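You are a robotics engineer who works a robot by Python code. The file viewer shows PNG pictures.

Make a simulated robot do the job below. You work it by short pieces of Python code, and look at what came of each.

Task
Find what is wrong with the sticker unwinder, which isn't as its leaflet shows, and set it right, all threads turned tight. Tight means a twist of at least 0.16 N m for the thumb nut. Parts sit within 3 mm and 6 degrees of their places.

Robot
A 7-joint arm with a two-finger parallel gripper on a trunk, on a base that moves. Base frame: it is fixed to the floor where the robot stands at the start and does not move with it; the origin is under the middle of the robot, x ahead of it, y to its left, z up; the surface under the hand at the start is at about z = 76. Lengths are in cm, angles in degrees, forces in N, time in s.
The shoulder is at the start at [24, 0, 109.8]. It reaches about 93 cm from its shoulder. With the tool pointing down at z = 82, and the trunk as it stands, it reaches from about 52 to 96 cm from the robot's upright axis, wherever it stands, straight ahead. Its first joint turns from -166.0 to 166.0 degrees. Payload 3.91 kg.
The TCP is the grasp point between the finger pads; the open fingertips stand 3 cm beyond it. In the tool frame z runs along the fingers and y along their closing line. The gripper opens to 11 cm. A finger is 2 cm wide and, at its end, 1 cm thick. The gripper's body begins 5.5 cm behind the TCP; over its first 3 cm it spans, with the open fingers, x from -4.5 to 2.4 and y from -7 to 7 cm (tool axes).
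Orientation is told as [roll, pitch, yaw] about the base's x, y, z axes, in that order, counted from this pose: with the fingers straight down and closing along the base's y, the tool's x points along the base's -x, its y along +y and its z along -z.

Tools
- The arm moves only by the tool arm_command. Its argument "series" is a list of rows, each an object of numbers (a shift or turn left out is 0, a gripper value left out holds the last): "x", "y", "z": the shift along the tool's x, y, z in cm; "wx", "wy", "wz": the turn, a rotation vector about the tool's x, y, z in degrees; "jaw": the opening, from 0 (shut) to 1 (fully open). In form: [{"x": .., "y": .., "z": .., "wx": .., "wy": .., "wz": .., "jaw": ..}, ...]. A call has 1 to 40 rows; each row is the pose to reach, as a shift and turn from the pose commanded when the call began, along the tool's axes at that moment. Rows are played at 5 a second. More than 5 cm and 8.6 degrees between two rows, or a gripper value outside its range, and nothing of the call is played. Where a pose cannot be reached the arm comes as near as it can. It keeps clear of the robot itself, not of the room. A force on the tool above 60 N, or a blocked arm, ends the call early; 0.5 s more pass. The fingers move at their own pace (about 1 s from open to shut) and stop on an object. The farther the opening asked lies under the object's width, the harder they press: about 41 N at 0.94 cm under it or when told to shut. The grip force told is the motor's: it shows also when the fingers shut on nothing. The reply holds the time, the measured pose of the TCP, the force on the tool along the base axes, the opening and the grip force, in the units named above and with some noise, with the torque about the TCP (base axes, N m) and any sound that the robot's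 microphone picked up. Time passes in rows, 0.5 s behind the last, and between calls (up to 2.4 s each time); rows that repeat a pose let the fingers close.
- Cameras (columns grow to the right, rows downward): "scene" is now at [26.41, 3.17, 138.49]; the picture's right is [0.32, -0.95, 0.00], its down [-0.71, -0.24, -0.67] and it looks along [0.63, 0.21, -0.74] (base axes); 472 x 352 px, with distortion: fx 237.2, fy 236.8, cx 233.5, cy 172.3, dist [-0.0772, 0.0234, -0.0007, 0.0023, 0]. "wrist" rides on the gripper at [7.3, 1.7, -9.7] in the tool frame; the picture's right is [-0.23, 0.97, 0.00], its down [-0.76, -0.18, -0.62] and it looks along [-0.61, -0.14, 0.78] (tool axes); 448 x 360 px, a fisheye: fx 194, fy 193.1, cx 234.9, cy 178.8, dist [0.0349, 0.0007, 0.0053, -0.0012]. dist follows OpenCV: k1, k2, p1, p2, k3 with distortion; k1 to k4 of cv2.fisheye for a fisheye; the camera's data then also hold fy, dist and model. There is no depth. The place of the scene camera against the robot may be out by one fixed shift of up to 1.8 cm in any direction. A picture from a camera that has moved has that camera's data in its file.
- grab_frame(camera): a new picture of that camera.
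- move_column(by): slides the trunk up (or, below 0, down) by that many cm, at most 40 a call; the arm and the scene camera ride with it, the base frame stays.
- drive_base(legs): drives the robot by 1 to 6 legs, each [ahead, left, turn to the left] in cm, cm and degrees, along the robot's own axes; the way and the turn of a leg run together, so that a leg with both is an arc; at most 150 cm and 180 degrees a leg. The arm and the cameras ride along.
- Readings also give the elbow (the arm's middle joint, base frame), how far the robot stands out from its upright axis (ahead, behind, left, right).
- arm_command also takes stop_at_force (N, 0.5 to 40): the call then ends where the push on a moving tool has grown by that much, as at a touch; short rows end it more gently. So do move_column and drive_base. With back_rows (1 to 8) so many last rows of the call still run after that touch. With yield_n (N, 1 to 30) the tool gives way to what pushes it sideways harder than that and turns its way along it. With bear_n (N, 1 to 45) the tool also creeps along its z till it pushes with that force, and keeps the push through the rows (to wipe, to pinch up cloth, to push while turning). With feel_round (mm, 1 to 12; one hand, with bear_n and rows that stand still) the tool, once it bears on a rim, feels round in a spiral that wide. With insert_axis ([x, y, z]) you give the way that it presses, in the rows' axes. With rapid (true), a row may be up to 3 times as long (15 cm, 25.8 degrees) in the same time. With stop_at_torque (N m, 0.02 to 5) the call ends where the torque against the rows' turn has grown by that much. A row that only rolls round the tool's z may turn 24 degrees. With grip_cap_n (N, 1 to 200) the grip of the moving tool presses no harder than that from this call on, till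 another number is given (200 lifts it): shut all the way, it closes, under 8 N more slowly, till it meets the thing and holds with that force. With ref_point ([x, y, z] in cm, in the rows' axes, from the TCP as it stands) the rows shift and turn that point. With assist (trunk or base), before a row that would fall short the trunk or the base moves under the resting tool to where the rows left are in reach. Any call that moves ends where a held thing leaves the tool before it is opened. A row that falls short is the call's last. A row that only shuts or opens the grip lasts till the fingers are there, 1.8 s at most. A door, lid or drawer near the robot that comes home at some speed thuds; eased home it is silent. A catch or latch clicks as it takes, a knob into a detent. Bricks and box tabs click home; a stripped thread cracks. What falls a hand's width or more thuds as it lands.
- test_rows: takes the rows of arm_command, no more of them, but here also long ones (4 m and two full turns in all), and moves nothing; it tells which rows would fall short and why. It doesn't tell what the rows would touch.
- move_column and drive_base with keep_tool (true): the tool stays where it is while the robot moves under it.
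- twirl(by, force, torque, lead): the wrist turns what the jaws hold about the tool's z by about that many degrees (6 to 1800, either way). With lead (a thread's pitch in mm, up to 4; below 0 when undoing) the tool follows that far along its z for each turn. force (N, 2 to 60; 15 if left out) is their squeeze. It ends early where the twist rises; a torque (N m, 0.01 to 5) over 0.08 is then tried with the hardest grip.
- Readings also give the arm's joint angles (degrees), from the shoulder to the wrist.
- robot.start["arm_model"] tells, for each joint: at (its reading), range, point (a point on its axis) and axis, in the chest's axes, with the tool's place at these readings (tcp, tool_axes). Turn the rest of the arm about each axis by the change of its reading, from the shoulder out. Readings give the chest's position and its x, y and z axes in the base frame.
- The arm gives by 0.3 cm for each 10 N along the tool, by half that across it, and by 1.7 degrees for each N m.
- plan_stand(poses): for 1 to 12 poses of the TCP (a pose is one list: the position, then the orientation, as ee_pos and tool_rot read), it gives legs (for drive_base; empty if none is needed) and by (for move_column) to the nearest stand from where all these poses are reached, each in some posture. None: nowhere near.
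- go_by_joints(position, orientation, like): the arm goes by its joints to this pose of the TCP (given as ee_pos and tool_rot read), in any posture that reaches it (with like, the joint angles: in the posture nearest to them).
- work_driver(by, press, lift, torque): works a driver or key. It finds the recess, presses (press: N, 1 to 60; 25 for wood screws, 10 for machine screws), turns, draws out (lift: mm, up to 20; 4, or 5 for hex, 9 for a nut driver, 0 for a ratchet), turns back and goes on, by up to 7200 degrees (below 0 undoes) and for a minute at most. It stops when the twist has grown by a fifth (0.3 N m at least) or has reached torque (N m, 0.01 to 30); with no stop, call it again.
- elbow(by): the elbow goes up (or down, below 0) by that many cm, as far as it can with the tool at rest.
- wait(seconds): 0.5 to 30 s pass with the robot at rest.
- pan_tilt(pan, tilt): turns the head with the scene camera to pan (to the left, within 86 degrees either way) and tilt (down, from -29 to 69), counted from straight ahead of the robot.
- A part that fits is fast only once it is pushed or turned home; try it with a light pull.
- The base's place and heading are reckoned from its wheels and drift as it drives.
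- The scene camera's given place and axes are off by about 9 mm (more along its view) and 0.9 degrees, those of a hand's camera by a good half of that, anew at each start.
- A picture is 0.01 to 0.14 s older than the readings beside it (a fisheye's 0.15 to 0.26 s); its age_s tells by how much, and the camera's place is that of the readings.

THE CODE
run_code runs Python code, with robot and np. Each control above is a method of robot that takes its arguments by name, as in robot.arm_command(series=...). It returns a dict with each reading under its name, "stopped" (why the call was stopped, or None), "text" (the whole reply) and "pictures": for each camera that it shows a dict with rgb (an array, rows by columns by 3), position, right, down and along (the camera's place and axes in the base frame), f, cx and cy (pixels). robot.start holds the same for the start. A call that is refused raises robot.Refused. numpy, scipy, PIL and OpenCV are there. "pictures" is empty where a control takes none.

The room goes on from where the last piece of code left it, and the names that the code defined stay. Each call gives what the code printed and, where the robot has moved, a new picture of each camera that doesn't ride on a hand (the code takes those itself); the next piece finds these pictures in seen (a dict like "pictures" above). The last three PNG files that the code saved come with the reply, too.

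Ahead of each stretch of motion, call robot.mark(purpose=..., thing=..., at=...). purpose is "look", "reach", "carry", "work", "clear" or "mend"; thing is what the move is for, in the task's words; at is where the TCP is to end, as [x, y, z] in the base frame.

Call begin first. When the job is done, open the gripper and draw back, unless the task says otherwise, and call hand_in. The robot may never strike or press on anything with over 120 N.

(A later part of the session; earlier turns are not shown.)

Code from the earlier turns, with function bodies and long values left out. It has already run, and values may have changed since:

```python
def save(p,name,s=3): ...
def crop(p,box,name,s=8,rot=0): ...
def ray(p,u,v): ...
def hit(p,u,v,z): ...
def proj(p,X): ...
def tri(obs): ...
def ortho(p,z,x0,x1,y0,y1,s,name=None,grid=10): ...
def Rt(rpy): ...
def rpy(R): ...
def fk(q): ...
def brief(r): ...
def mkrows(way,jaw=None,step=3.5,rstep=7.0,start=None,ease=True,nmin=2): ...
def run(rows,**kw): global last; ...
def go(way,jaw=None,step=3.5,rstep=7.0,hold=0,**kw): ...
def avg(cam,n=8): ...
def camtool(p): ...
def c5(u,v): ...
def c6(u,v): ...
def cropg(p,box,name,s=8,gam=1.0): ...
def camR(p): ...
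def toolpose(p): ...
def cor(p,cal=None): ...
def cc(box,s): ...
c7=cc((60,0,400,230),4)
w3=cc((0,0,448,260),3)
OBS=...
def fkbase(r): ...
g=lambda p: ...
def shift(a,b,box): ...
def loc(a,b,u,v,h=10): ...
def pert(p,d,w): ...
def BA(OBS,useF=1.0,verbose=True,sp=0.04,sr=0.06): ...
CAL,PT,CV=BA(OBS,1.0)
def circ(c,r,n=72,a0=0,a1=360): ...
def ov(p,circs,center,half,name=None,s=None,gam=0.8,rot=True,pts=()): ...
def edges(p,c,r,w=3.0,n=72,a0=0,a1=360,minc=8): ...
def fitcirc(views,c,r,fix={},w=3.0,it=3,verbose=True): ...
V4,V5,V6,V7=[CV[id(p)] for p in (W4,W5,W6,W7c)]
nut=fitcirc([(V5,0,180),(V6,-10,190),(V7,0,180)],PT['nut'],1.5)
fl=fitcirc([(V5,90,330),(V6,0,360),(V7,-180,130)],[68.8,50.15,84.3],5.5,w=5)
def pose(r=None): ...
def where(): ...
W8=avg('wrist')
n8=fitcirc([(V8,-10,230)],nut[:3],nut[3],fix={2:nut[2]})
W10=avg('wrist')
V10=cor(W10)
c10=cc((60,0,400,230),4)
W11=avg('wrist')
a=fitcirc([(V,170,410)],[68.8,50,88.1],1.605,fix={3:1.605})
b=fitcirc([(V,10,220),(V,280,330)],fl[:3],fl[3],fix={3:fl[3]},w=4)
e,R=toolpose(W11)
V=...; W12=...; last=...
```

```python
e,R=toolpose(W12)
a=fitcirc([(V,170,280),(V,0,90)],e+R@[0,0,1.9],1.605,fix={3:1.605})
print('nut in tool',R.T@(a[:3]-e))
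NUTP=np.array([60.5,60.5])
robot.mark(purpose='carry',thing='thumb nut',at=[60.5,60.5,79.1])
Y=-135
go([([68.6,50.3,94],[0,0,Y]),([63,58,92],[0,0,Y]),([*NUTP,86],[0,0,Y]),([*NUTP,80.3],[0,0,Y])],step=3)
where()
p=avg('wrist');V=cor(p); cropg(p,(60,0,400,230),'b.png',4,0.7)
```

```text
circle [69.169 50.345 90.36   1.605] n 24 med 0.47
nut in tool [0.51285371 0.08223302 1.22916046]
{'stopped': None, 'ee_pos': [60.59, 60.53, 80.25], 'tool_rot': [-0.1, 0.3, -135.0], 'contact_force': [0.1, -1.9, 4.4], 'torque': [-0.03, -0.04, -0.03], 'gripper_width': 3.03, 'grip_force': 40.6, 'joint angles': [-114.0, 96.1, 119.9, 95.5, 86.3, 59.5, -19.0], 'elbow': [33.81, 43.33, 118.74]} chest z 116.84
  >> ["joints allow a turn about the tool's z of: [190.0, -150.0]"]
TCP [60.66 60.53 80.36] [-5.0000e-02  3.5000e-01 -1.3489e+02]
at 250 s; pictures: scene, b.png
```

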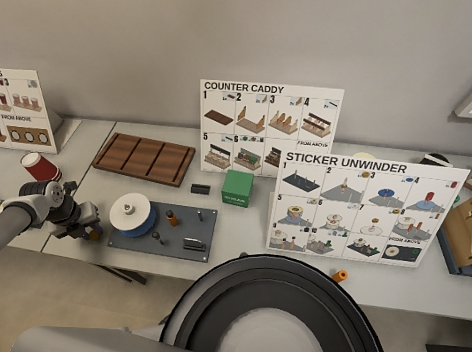

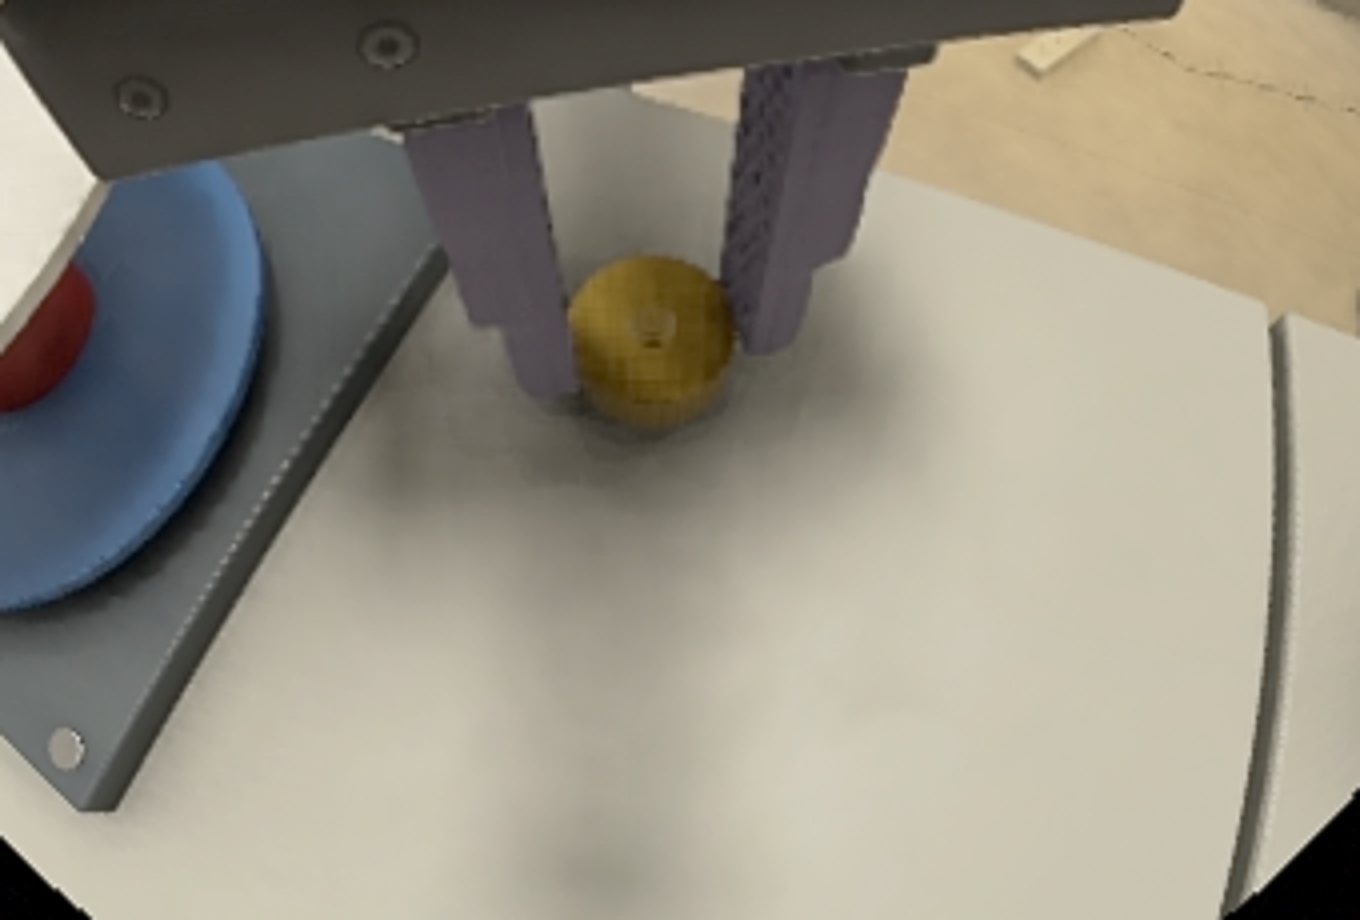

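```python
last=robot.wait(seconds=0.5); brief(last)
p=avg('wrist');V=cor(p); e,R=toolpose(p)
for z0 in (2.6,3.0):
    a=fitcirc([(V,0,360)],e+R@[0,0,z0],1.605,fix={3:1.605},w=2); print('nut in tool',R.T@(a[:3]-e))
ov(V,[(a[:3],1.605),(a[:3]-[0,0,1.2],1.605)],a[:3],40,'a.png')
e2,R2=toolpose(W12); a2=fitcirc([(cor(W12),0,360)],e2+R2@[0,0,2.8],1.605,fix={3:1.605},w=2); print('nut in tool before',R2.T@(a2[:3]-e2))
```

```text
{'stopped': None, 'ee_pos': [60.59, 60.54, 80.25], 'tool_rot': [0.0, 0.3, -135.0], 'contact_force': [-1.1, -1.9, 3.5], 'torque': [-0.04, 0.0, -0.01], 'gripper_width': 3.03, 'grip_force': 40.5, 'joint angles': [-114.0, 96.1, 119.9, 95.5, 86.3, 59.5, -18.9], 'elbow': [34.12, 43.38, 118.67]} chest z 116.83
  >> ['mean force: [-0.06, -1.52, 2.63]']
circle [60.627 60.496 77.393  1.605] n 55 med 0.16
nut in tool [-0.06673363  0.00487927  2.96215886]
circle [60.633 60.499 77.404  1.605] n 55 med 0.14
nut in tool [-0.06071373  0.00720923  2.95190737]
circle [68.731 49.985 88.63   1.605] n 56 med 0.11
nut in tool before [-0.06325655  0.01114071  2.95513693]
at 251 s; pictures: scene, a.png
```

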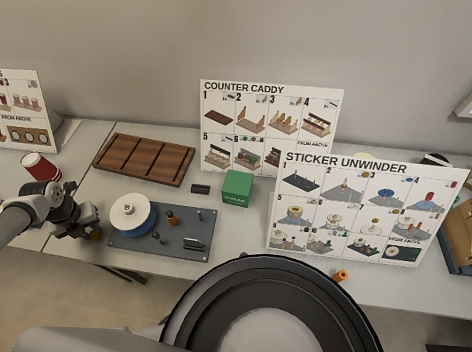

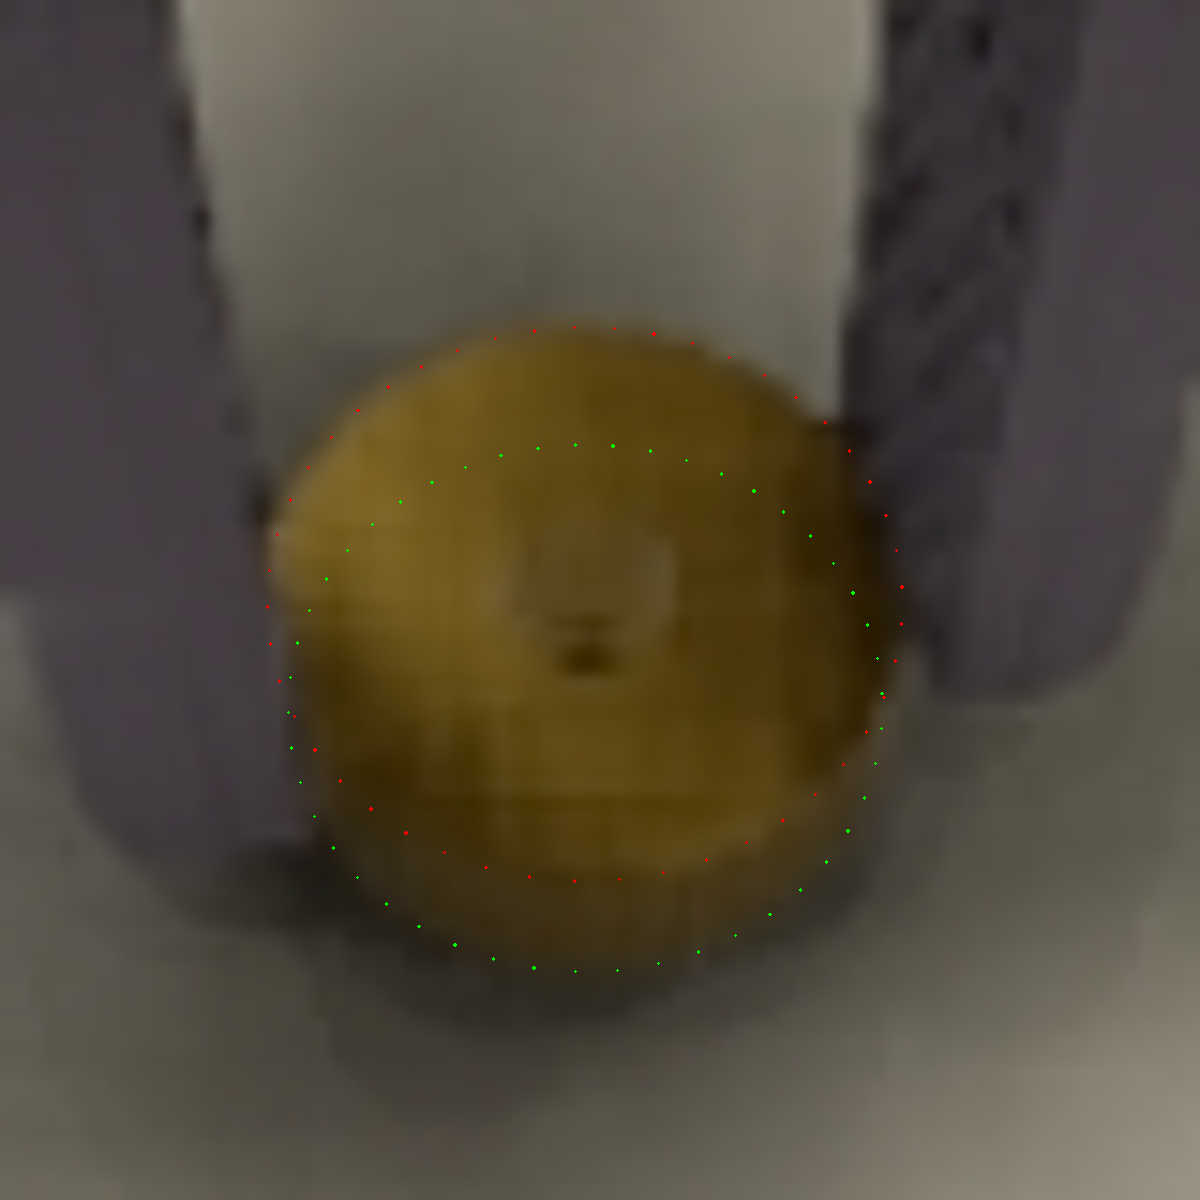

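```python
NUT0=a[:3].copy()
SP=np.array([68.75,50.02])
robot.mark(purpose='clear',thing='thumb nut',at=[60.6,60.5,86])
run([dict(jaw=0.43)])
robot.mark(purpose='reach',thing='white flange',at=[*SP,87.25])
go([([60.7,60.4,85],[0,0,Y]),([63,57.5,91.5],[0,0,Y]),([68.3,50.6,92],[0,0,Y]),([*SP,90],[0,0,Y]),([*SP,87.25],[0,0,Y])],step=3,hold=1)
e,R=where()
W13=avg('wrist');V=cor(W13)
b=fitcirc([(V,-60,160),(V,200,250)],[*SP,83.8],fl[3],fix={3:fl[3]},w=4); print('flange in tool',R.T@(b[:3]-e))
ov(V,[(b[:3],b[3]),([*b[:2],b[2]+2.4],1.4),([*b[:2],b[2]],1.4),([*b[:2],b[2]+3.3],0.4)],b[:3]+[0,0,2],70,'a.png')
```

```text
{'stopped': None, 'ee_pos': [60.4, 60.65, 80.49], 'tool_rot': [-0.1, 0.3, -135.0], 'contact_force': [-0.1, 0.0, 0.2], 'torque': [0.0, 0.05, -0.04], 'gripper_width': 4.7, 'grip_force': 0.2, 'joint angles': [-114.0, 96.2, 119.8, 95.7, 86.3, 59.5, -19.0], 'elbow': [34.04, 43.48, 118.93]} chest z 116.82
  >> ['mean force: [0.07, 0.04, 0.07]', "joints allow a turn about the tool's z of: [190.0, -150.0]"]
{'stopped': None, 'ee_pos': [68.46, 50.01, 86.97], 'tool_rot': [0.1, -0.3, -134.8], 'contact_force': [0.0, -1.7, 4.3], 'torque': [0.03, -0.01, 0.05], 'gripper_width': 4.7, 'grip_force': 0.1, 'joint angles': [-109.1, 105.4, 115.6, 113.9, 84.7, 60.9, -39.9], 'elbow': [37.13, 43.84, 124.88]} chest z 116.83
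  >> ["joints allow a turn about the tool's z of: [210.0, -130.0]"]
TCP [68.49 49.99 87.16] [   0.16   -0.37 -134.98]
circle [68.793 49.917 83.351  5.819] n 48 med 0.13
flange in tool [0.1845453  0.25107848 3.81136168]
at 255 s; pictures: scene, a.png
```

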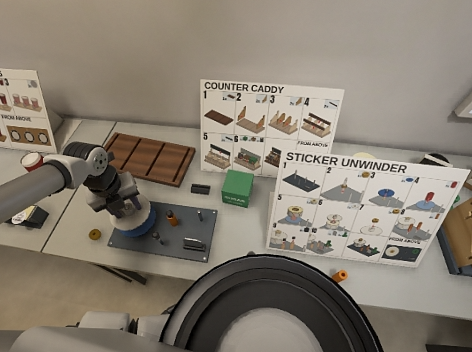

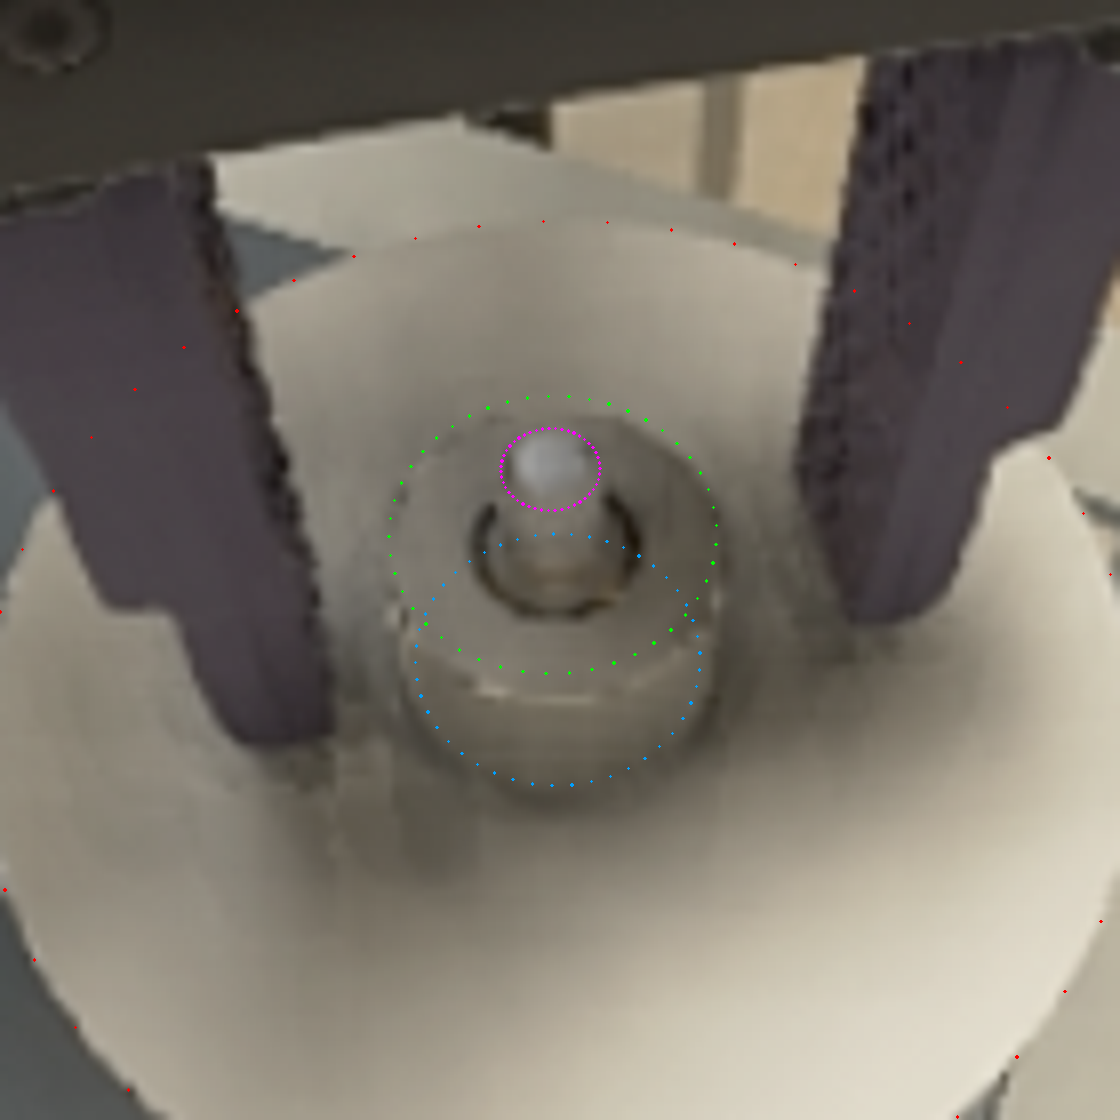

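```python
run([dict(x=0.2,y=0.25,z=-0.2)]*3)
e,R=where()
W14=avg('wrist');V=cor(W14)
b=fitcirc([(V,-60,160),(V,200,250)],b[:3],fl[3],fix={3:fl[3]},w=3); print('flange in tool',R.T@(b[:3]-e))
h=fitcirc([(V,0,360)],b[:3]+[0,0,2.2],0.68,fix={2:b[2]+2.3},w=3); print('hole in tool',R.T@(h[:3]-e))
ov(V,[(b[:3],b[3]),(h[:3],1.45),([*b[:2],b[2]],1.45),(h[:3],h[3])],b[:3]+[0,0,2],70,'a.png')
```

```text
{'stopped': None, 'ee_pos': [68.71, 50.02, 87.15], 'tool_rot': [0.1, -0.3, -134.8], 'contact_force': [0.1, 0.5, 0.6], 'torque': [0.0, 0.0, 0.0], 'gripper_width': 4.7, 'grip_force': 0.0, 'joint angles': [-108.7, 105.5, 115.4, 113.9, 84.6, 61.1, -40.1], 'elbow': [37.62, 43.89, 124.53]} chest z 116.82
  >> ['mean force: [0.03, -0.11, -0.03]', "joints allow a turn about the tool's z of: [210.0, -130.0]"]
TCP [68.86 49.85 87.15] [ 1.2000e-01 -3.9000e-01 -1.3488e+02]
circle [68.863 49.858 83.824  5.819] n 49 med 0.18
flange in tool [ 0.02653994 -0.01316642  3.32125747]
circle [68.985 49.968 86.124  0.738] n 68 med 0.12
hole in tool [1.75413602e-01 6.60540949e-04 1.02022436e+00]
at 256 s; pictures: scene, a.png
```

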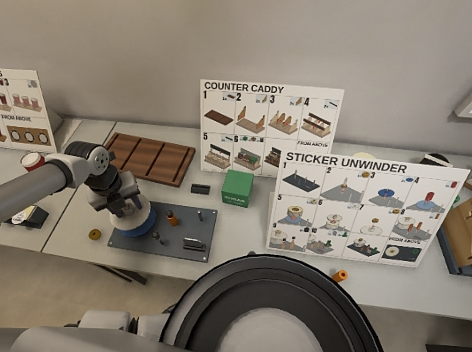

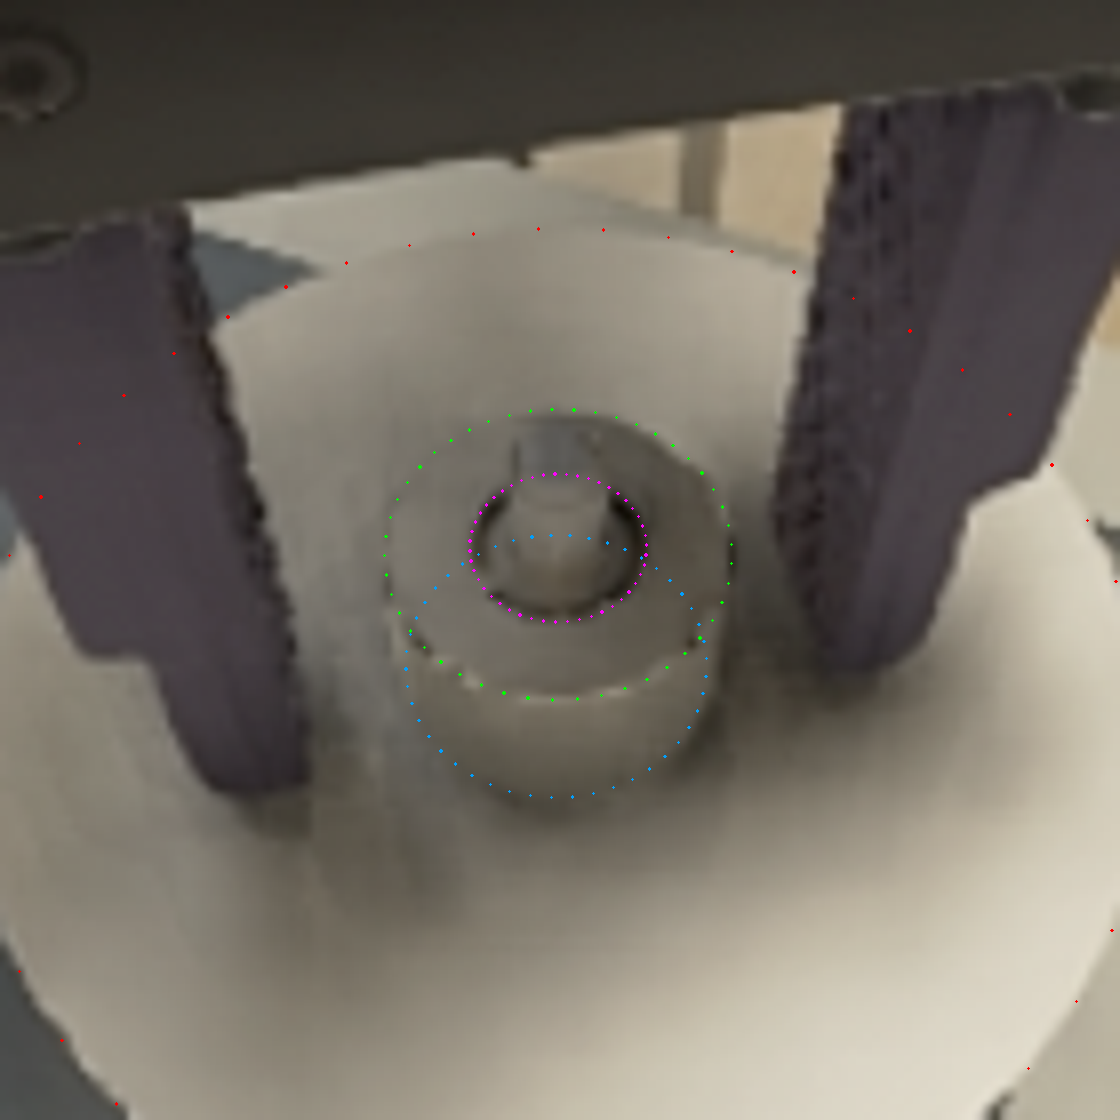

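```python
run([dict(jaw=0.19)])
e0,R_=where()
robot.mark(purpose='carry',thing='white flange',at=[72,65.5,79.6])
rows=[dict(z=-z) for z in (0.3,0.9,1.7,2.7,3.9,5.2,6.3,7.0,7.3,7.3)]
run(rows,stop_at_force=12)
e,R=where()
W15=avg('wrist');V=cor(W15)
b=fitcirc([(V,-60,160),(V,200,250)],e+R@[0,0,3.32],fl[3],fix={3:fl[3]},w=3); print('flange in tool',R.T@(b[:3]-e))
cropg(W15,(60,0,400,230),'b.png',4,0.7)
S=avg('scene'); crop(S,(70,150,190,260),'a.png',10)
```

```text
{'stopped': None, 'ee_pos': [68.71, 50.03, 87.16], 'tool_rot': [0.1, -0.3, -134.9], 'contact_force': [-0.3, 0.0, -0.3], 'torque': [-0.02, 0.0, 0.0], 'gripper_width': 2.87, 'grip_force': 32.9, 'joint angles': [-108.8, 105.5, 115.4, 113.9, 84.6, 61.1, -40.1], 'elbow': [37.62, 43.89, 124.53]} chest z 116.82
  >> ['mean force: [0.02, 0.12, 0.02]', "joints allow a turn about the tool's z of: [210.0, -130.0]"]
TCP [68.87 49.85 87.15] [ 1.3000e-01 -3.9000e-01 -1.3488e+02]
{'stopped': None, 'ee_pos': [68.95, 50.08, 94.41], 'tool_rot': [0.1, -0.3, -134.9], 'contact_force': [-0.3, -0.3, -0.1], 'torque': [0.02, 0.0, 0.0], 'gripper_width': 2.87, 'grip_force': 32.5, 'joint angles': [-112.9, 107.9, 104.5, 115.3, 78.9, 69.8, -38.0], 'elbow': [35.57, 42.83, 126.73]} chest z 116.58
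  >> ["joints allow a turn about the tool's z of: [210.0, -60.0]"]
TCP [69.12 50.02 94.5 ] [ 4.0000e-02 -3.2000e-01 -1.3489e+02]
circle [69.131 50.018 91.15   5.819] n 49 med 0.19
flange in tool [0.0237493  0.00448985 3.34938591]
at 260 s; pictures: scene, b.png, a.png
```

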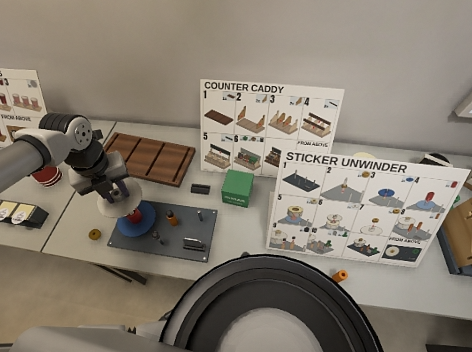

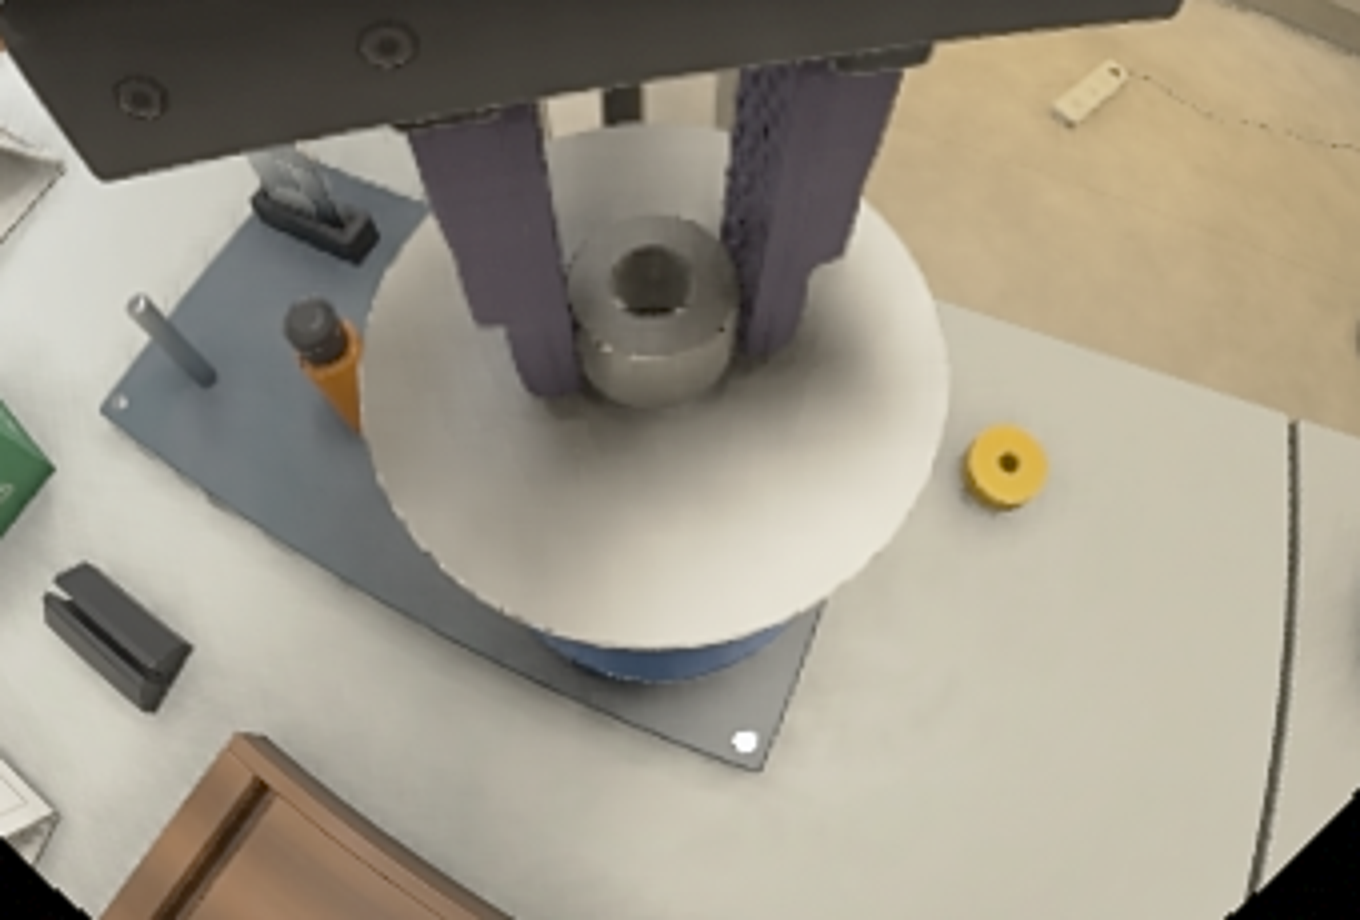

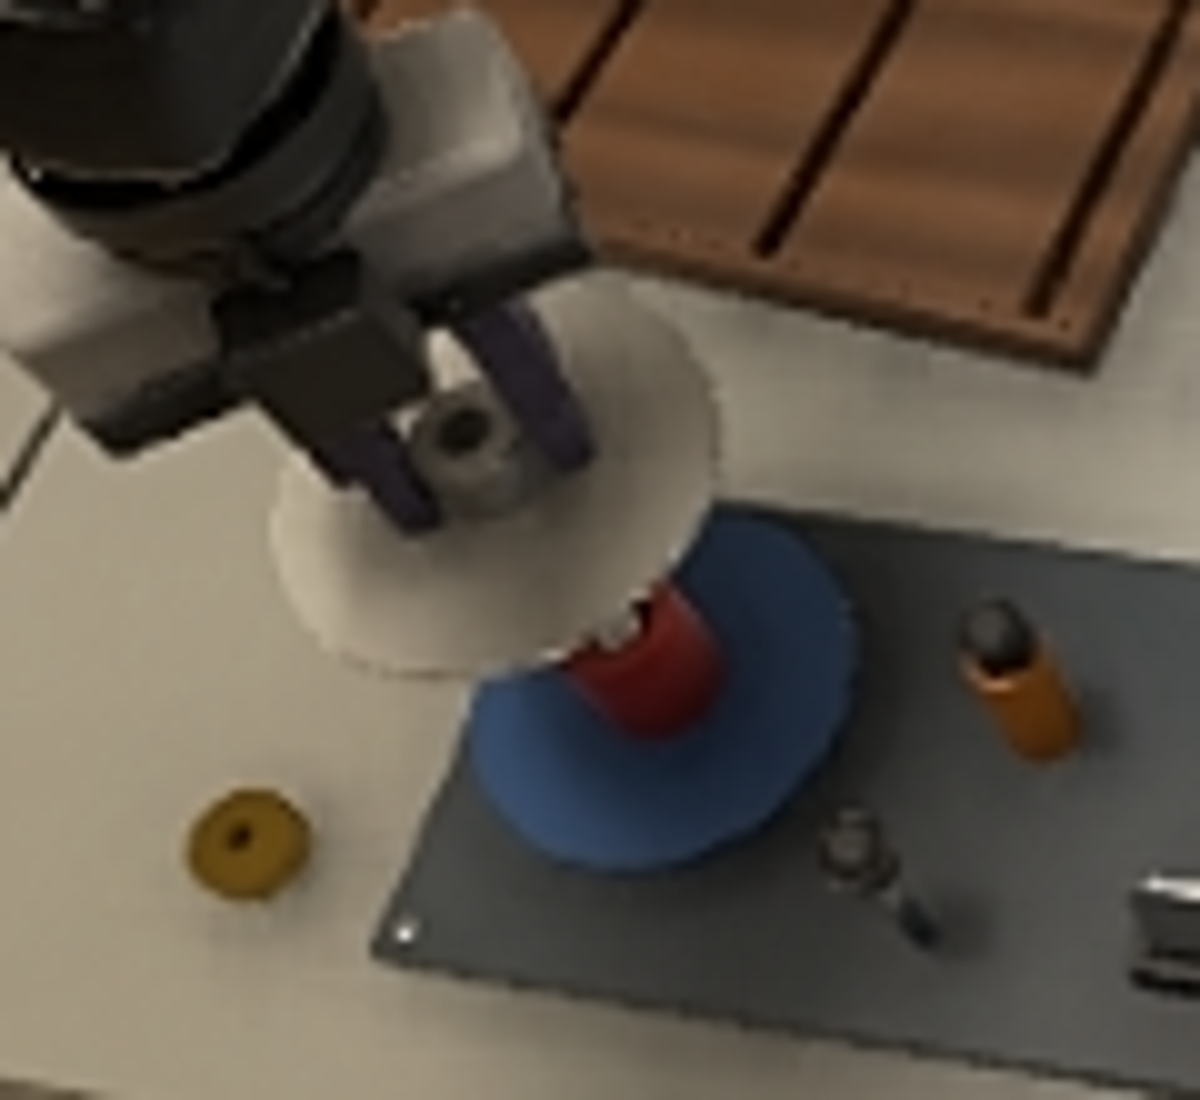

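```python
FLP=np.array([72,65.5]); Y=-105
go([([70.8,60,93],[0,0,-120]),([*FLP,87],[0,0,Y]),([*FLP,81.2],[0,0,Y])],step=3)
run([dict(z=z) for z in np.arange(0.25,2.3,0.25)],stop_at_force=3)
e,R=where()
W16=avg('wrist');V=cor(W16); cropg(W16,(60,0,400,230),'b.png',4,0.7)
```

```text
{'stopped': None, 'ee_pos': [71.7, 65.64, 81.23], 'tool_rot': [-0.2, 0.0, -105.1], 'contact_force': [-0.4, 0.5, 0.1], 'torque': [0.0, 0.03, 0.05], 'gripper_width': 2.87, 'grip_force': 32.7, 'joint angles': [-96.4, 91.7, 116.1, 74.7, 80.9, 65.6, -45.8], 'elbow': [44.5, 46.5, 116.29]} chest z 116.58
  >> ["joints allow a turn about the tool's z of: [210.0, -130.0]"]
{'stopped': "stopped in row 8: the force on the tool changed by as much as was asked; the commanded pose now lies on the row's line, as far along as the tool got", 'ee_pos': [71.66, 65.62, 79.5], 'tool_rot': [-0.2, 0.0, -105.1], 'contact_force': [-0.1, 0.1, -1.0], 'torque': [0.01, 0.02, 0.03], 'gripper_width': 2.87, 'grip_force': 33.0, 'joint angles': [-95.9, 90.2, 117.0, 73.6, 81.7, 64.4, -45.6], 'elbow': [45.03, 46.32, 115.02]} chest z 116.58
  >> ["joints allow a turn about the tool's z of: [210.0, -130.0]", "stopped in row 8: the force on the tool changed by as much as was asked; the commanded pose now lies on the row's line, as far along as the tool got"]
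TCP [71.8  65.64 79.58] [-2.5000e-01  2.0000e-02 -1.0505e+02]
at 265 s; pictures: scene, b.png
```

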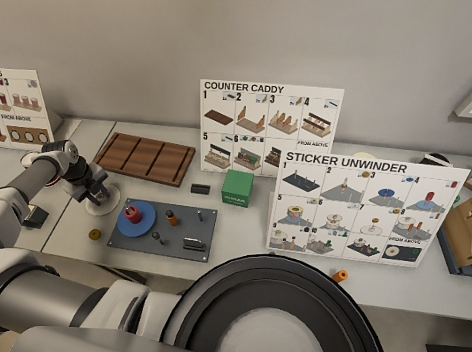

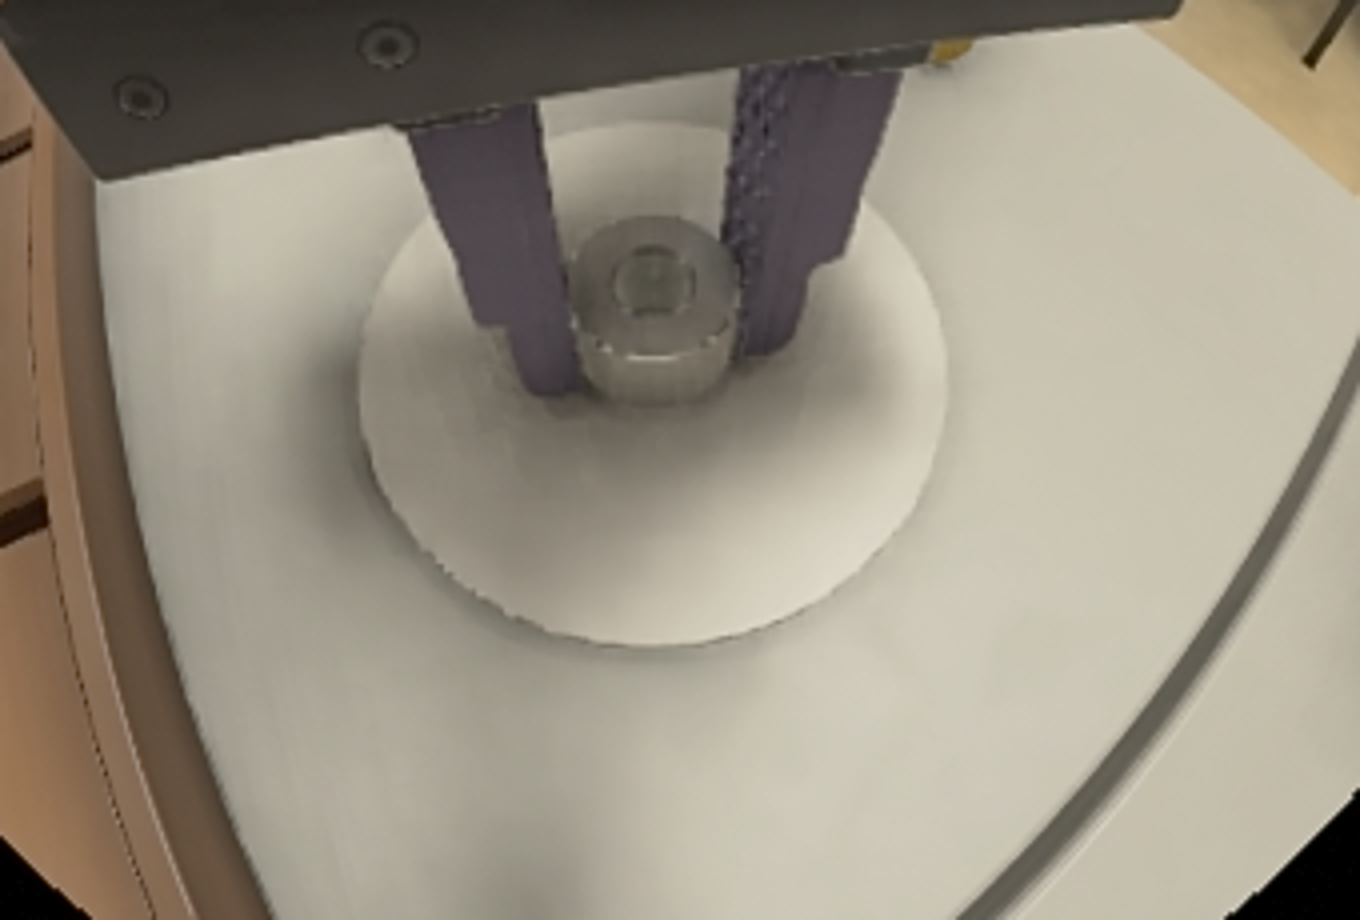

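```python
FLPOSE=toolpose(W16)
robot.mark(purpose='clear',thing='white flange',at=[71.8,65.6,86])
run([dict(jaw=0.45)])
robot.mark(purpose='reach',thing='sticker roll',at=[108,-15,81])
rows=mkrows([([71.8,65.4,86],[0,0,-105]),([72,58,95],[0,0,-80]),([73,49,98],[0,0,-45])],step=3.5)
for i,r_ in enumerate(rows): r_['jaw']=0.45 if i<4 else 1.0
run(rows+[rows[-1]]*2)
e,R=where()
W17=avg('wrist');V17=cor(W17); cropg(W17,(60,0,400,230),'b.png',4,0.7)
ov(V17,[([68.78,49.98,78.1],5.8),([68.78,49.98,83.6],1.85),([68.78,49.98,87.1],0.4)],[68.78,49.98,82],50,'a.png')
```

```text
{'stopped': None, 'ee_pos': [71.66, 65.62, 79.5], 'tool_rot': [-0.1, 0.0, -105.1], 'contact_force': [0.1, -0.7, 0.4], 'torque': [0.03, -0.01, 0.02], 'gripper_width': 4.99, 'grip_force': 0.1, 'joint angles': [-95.9, 90.2, 117.0, 73.6, 81.7, 64.4, -45.6], 'elbow': [45.03, 46.32, 115.02]} chest z 116.58
  >> ['mean force: [0.2, 0.07, -0.08]', "joints allow a turn about the tool's z of: [210.0, -130.0]"]
{'stopped': None, 'ee_pos': [72.98, 48.89, 97.95], 'tool_rot': [0.3, 0.0, -45.1], 'contact_force': [-0.2, 0.1, 0.0], 'torque': [-0.02, 0.02, -0.01], 'gripper_width': 10.98, 'grip_force': 0.1, 'joint angles': [-108.7, 108.3, 99.4, 113.9, 76.8, 74.2, -131.7], 'elbow': [38.37, 43.46, 127.29]} chest z 116.46
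  >> ['mean force: [0.07, -0.14, 0.07]', "joints allow a turn about the tool's z of: [300.0, -40.0]"]
TCP [73.02 48.89 98.04] [  0.37   0.09 -45.01]
at 269 s; pictures: scene, b.png, a.png
```

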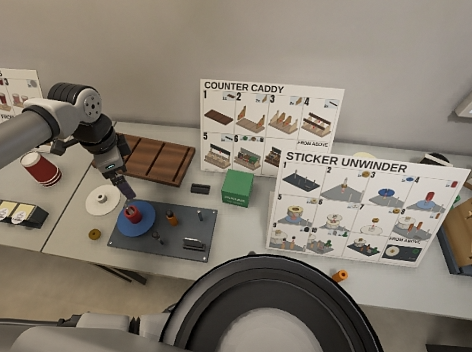

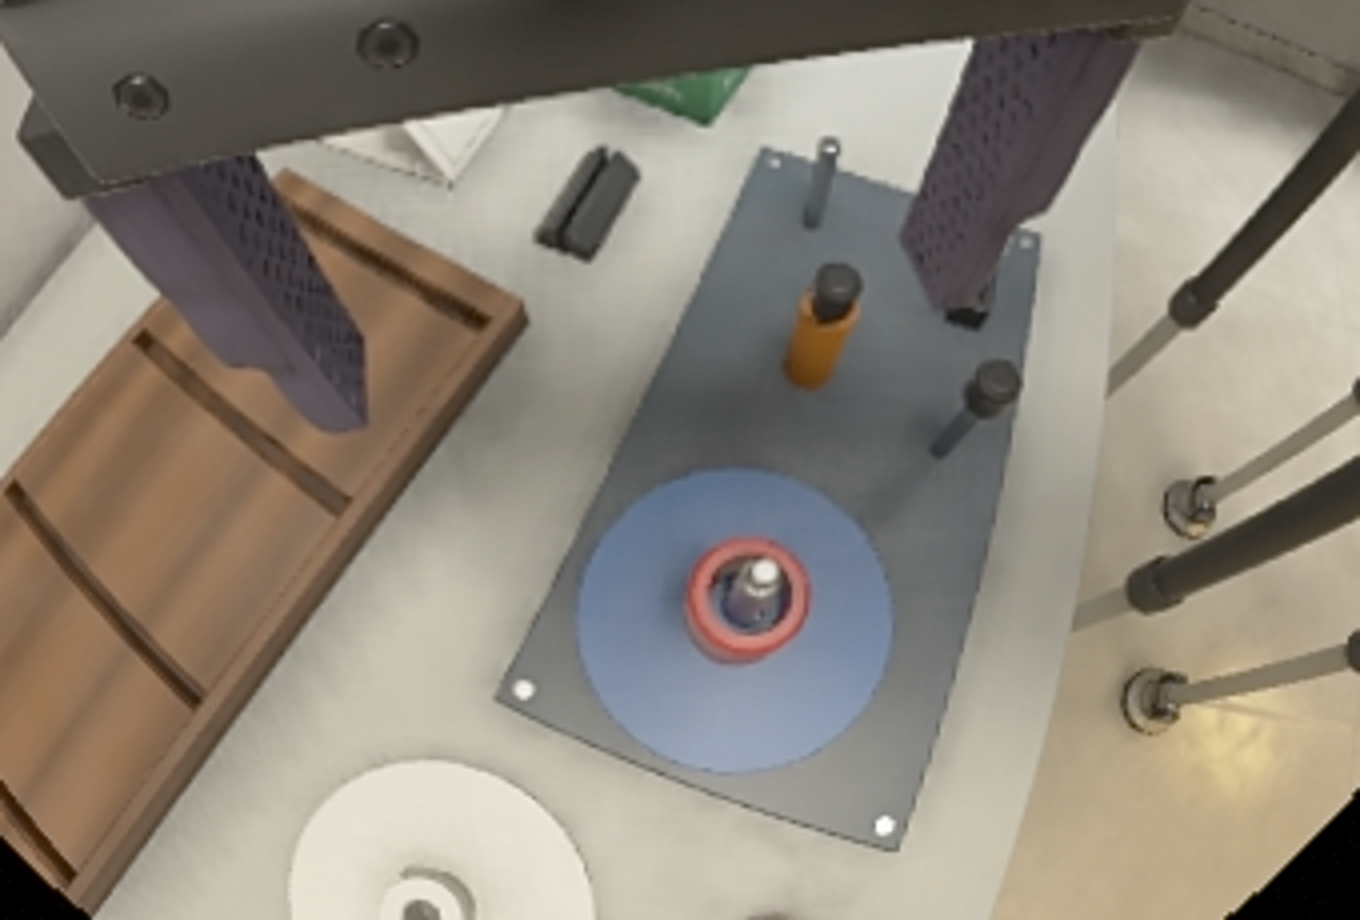

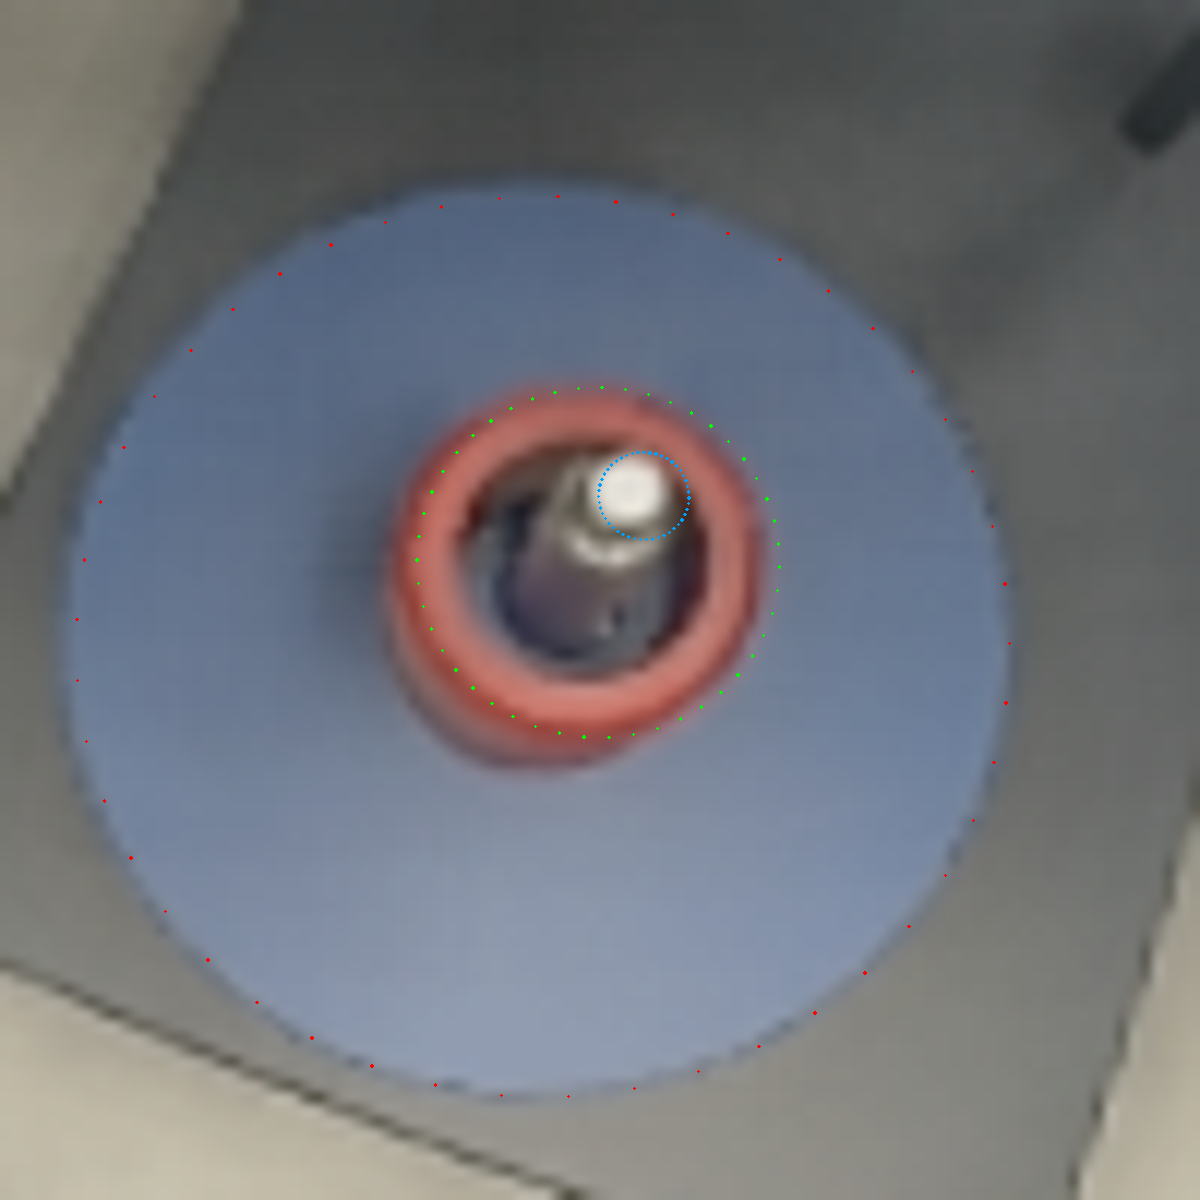

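```python
bl=fitcirc([(V17,0,360)],[68.78,49.98,78.3],5.8,fix={3:5.82})
fitcirc([(V17,0,360)],[68.78,49.98,78.3],5.8,fix={2:78.1})
ci=fitcirc([(V17,30,260)],[68.9,50,83.6],1.25,fix={2:83.6},w=1.5)
co=fitcirc([(V17,170,400)],[68.9,50,83.3],1.9,fix={2:83.3},w=1.5)
c17=cc((60,0,400,230),4)
print('screws',[hit(V17,*c17(*uv),76.8).round(2) for uv in [(523,689),(884,825),(774,160),(1025,242)]])
print(tri([(V17,*c17(523,689)),(V10,*c10(435,669))]),tri([(V17,*c17(884,825)),(V10,*c10(947,643)),(V6,*c6(420,568))]))
print('capF',tri([(V17,*c17(998,378))]+[(CV[id(p)],u,v) for p,u,v in OBS['capF']]))
print('spin',tri([(V17,*c17(828,147))]+[(CV[id(p)],u,v) for p,u,v in OBS['spin']]))
Y=-171
go([([80,35,110],[0,0,-85]),([92,12,115],[0,0,-135]),([105,-12,112],[0,0,Y])],step=4,rstep=8)
```

```text
circle [68.922 49.93  78.235  5.82 ] n 72 med 0.1
circle [68.919 49.909 78.1    5.847] n 72 med 0.1
circle [68.923 50.058 83.6    1.289] n 41 med 0.09
circle [68.85  49.951 83.3    1.822] n 44 med 0.18
screws [array([74.15, 56.55, 76.8 ]), array([59.96, 54.25, 76.8 ]), array([78.48, 28.39, 76.8 ]), array([64.48, 26.22, 76.8 ])]
(array([74.15023027, 56.52367937, 76.63752102]), [array([-0.31,  0.09]), array([ 0.33, -0.26])]) (array([59.95636043, 54.23406485, 77.0652813 ]), [array([-0.57, -0.13]), array([ 0.11, -0.24]), array([-0.35,  0.1 ])])
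capF (array([64.60663616, 39.53725938, 84.42655312]), [array([-1.35, -0.42]), array([-0.27,  0.28]), array([-0.68,  0.04]), array([-0.74,  0.5 ])])
spin (array([74.91470768, 31.45827114, 82.72955011]), [array([-0.28, -0.31]), array([0.07, 0.16]), array([-0.44,  0.04])])
{'stopped': None, 'ee_pos': [104.7, -11.86, 112.15], 'tool_rot': [0.5, -0.2, -171.0], 'contact_force': [-0.4, 0.5, 0.3], 'torque': [-0.02, -0.02, -0.01], 'gripper_width': 10.98, 'grip_force': 0.0, 'joint angles': [-10.9, 107.6, 88.7, 72.3, 73.2, 96.2, -66.5], 'elbow': [82.53, 16.55, 127.63]} chest z 116.67
  >> ["joints allow a turn about the tool's z of: [240.0, -110.0]"]
at 274 s; pictures: scene
```

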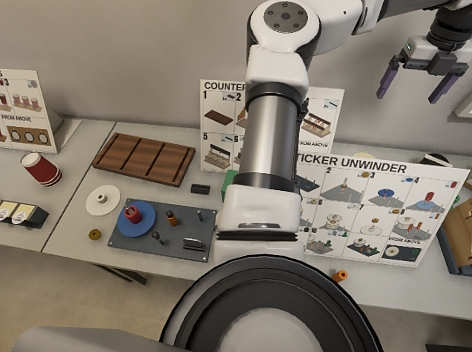

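```python
last=robot.elbow(by=10); brief(last)
e,R=where()
W18=avg('wrist');V18=cor(W18); cropg(W18,(0,0,448,260),'b.png',3,0.8); ortho(V18,76.1,80,130,-75,15,14,'a.png')
ro=fitcirc([(V18,0,360),(V4,-110,110)],[107.7,-15,81.2],5,w=6)
ri=fitcirc([(V18,0,360),(V4,0,360)],ro[:3],2,fix={2:ro[2]},w=3)
```

```text
{'stopped': None, 'ee_pos': [104.84, -11.85, 112.3], 'tool_rot': [0.6, -0.1, -170.9], 'contact_force': [-0.2, -0.9, 0.1], 'torque': [0.05, 0.02, -0.02], 'gripper_width': 10.98, 'grip_force': 0.0, 'joint angles': [-7.7, 123.7, 112.4, 72.2, 50.5, 82.1, -58.9], 'elbow': [79.23, 14.37, 135.3]} chest z 116.42
  >> ['out of reach, approached as far as the arm can: row 1']
TCP [104.82 -11.88 112.22] [ 3.9000e-01 -1.1000e-01 -1.7093e+02]
circle [108.133 -15.041  81.191   4.93 ] n 116 med 0.19
circle [108.162 -15.055  81.191   2.077] n 144 med 0.26
at 275 s; pictures: scene, b.png, a.png
```

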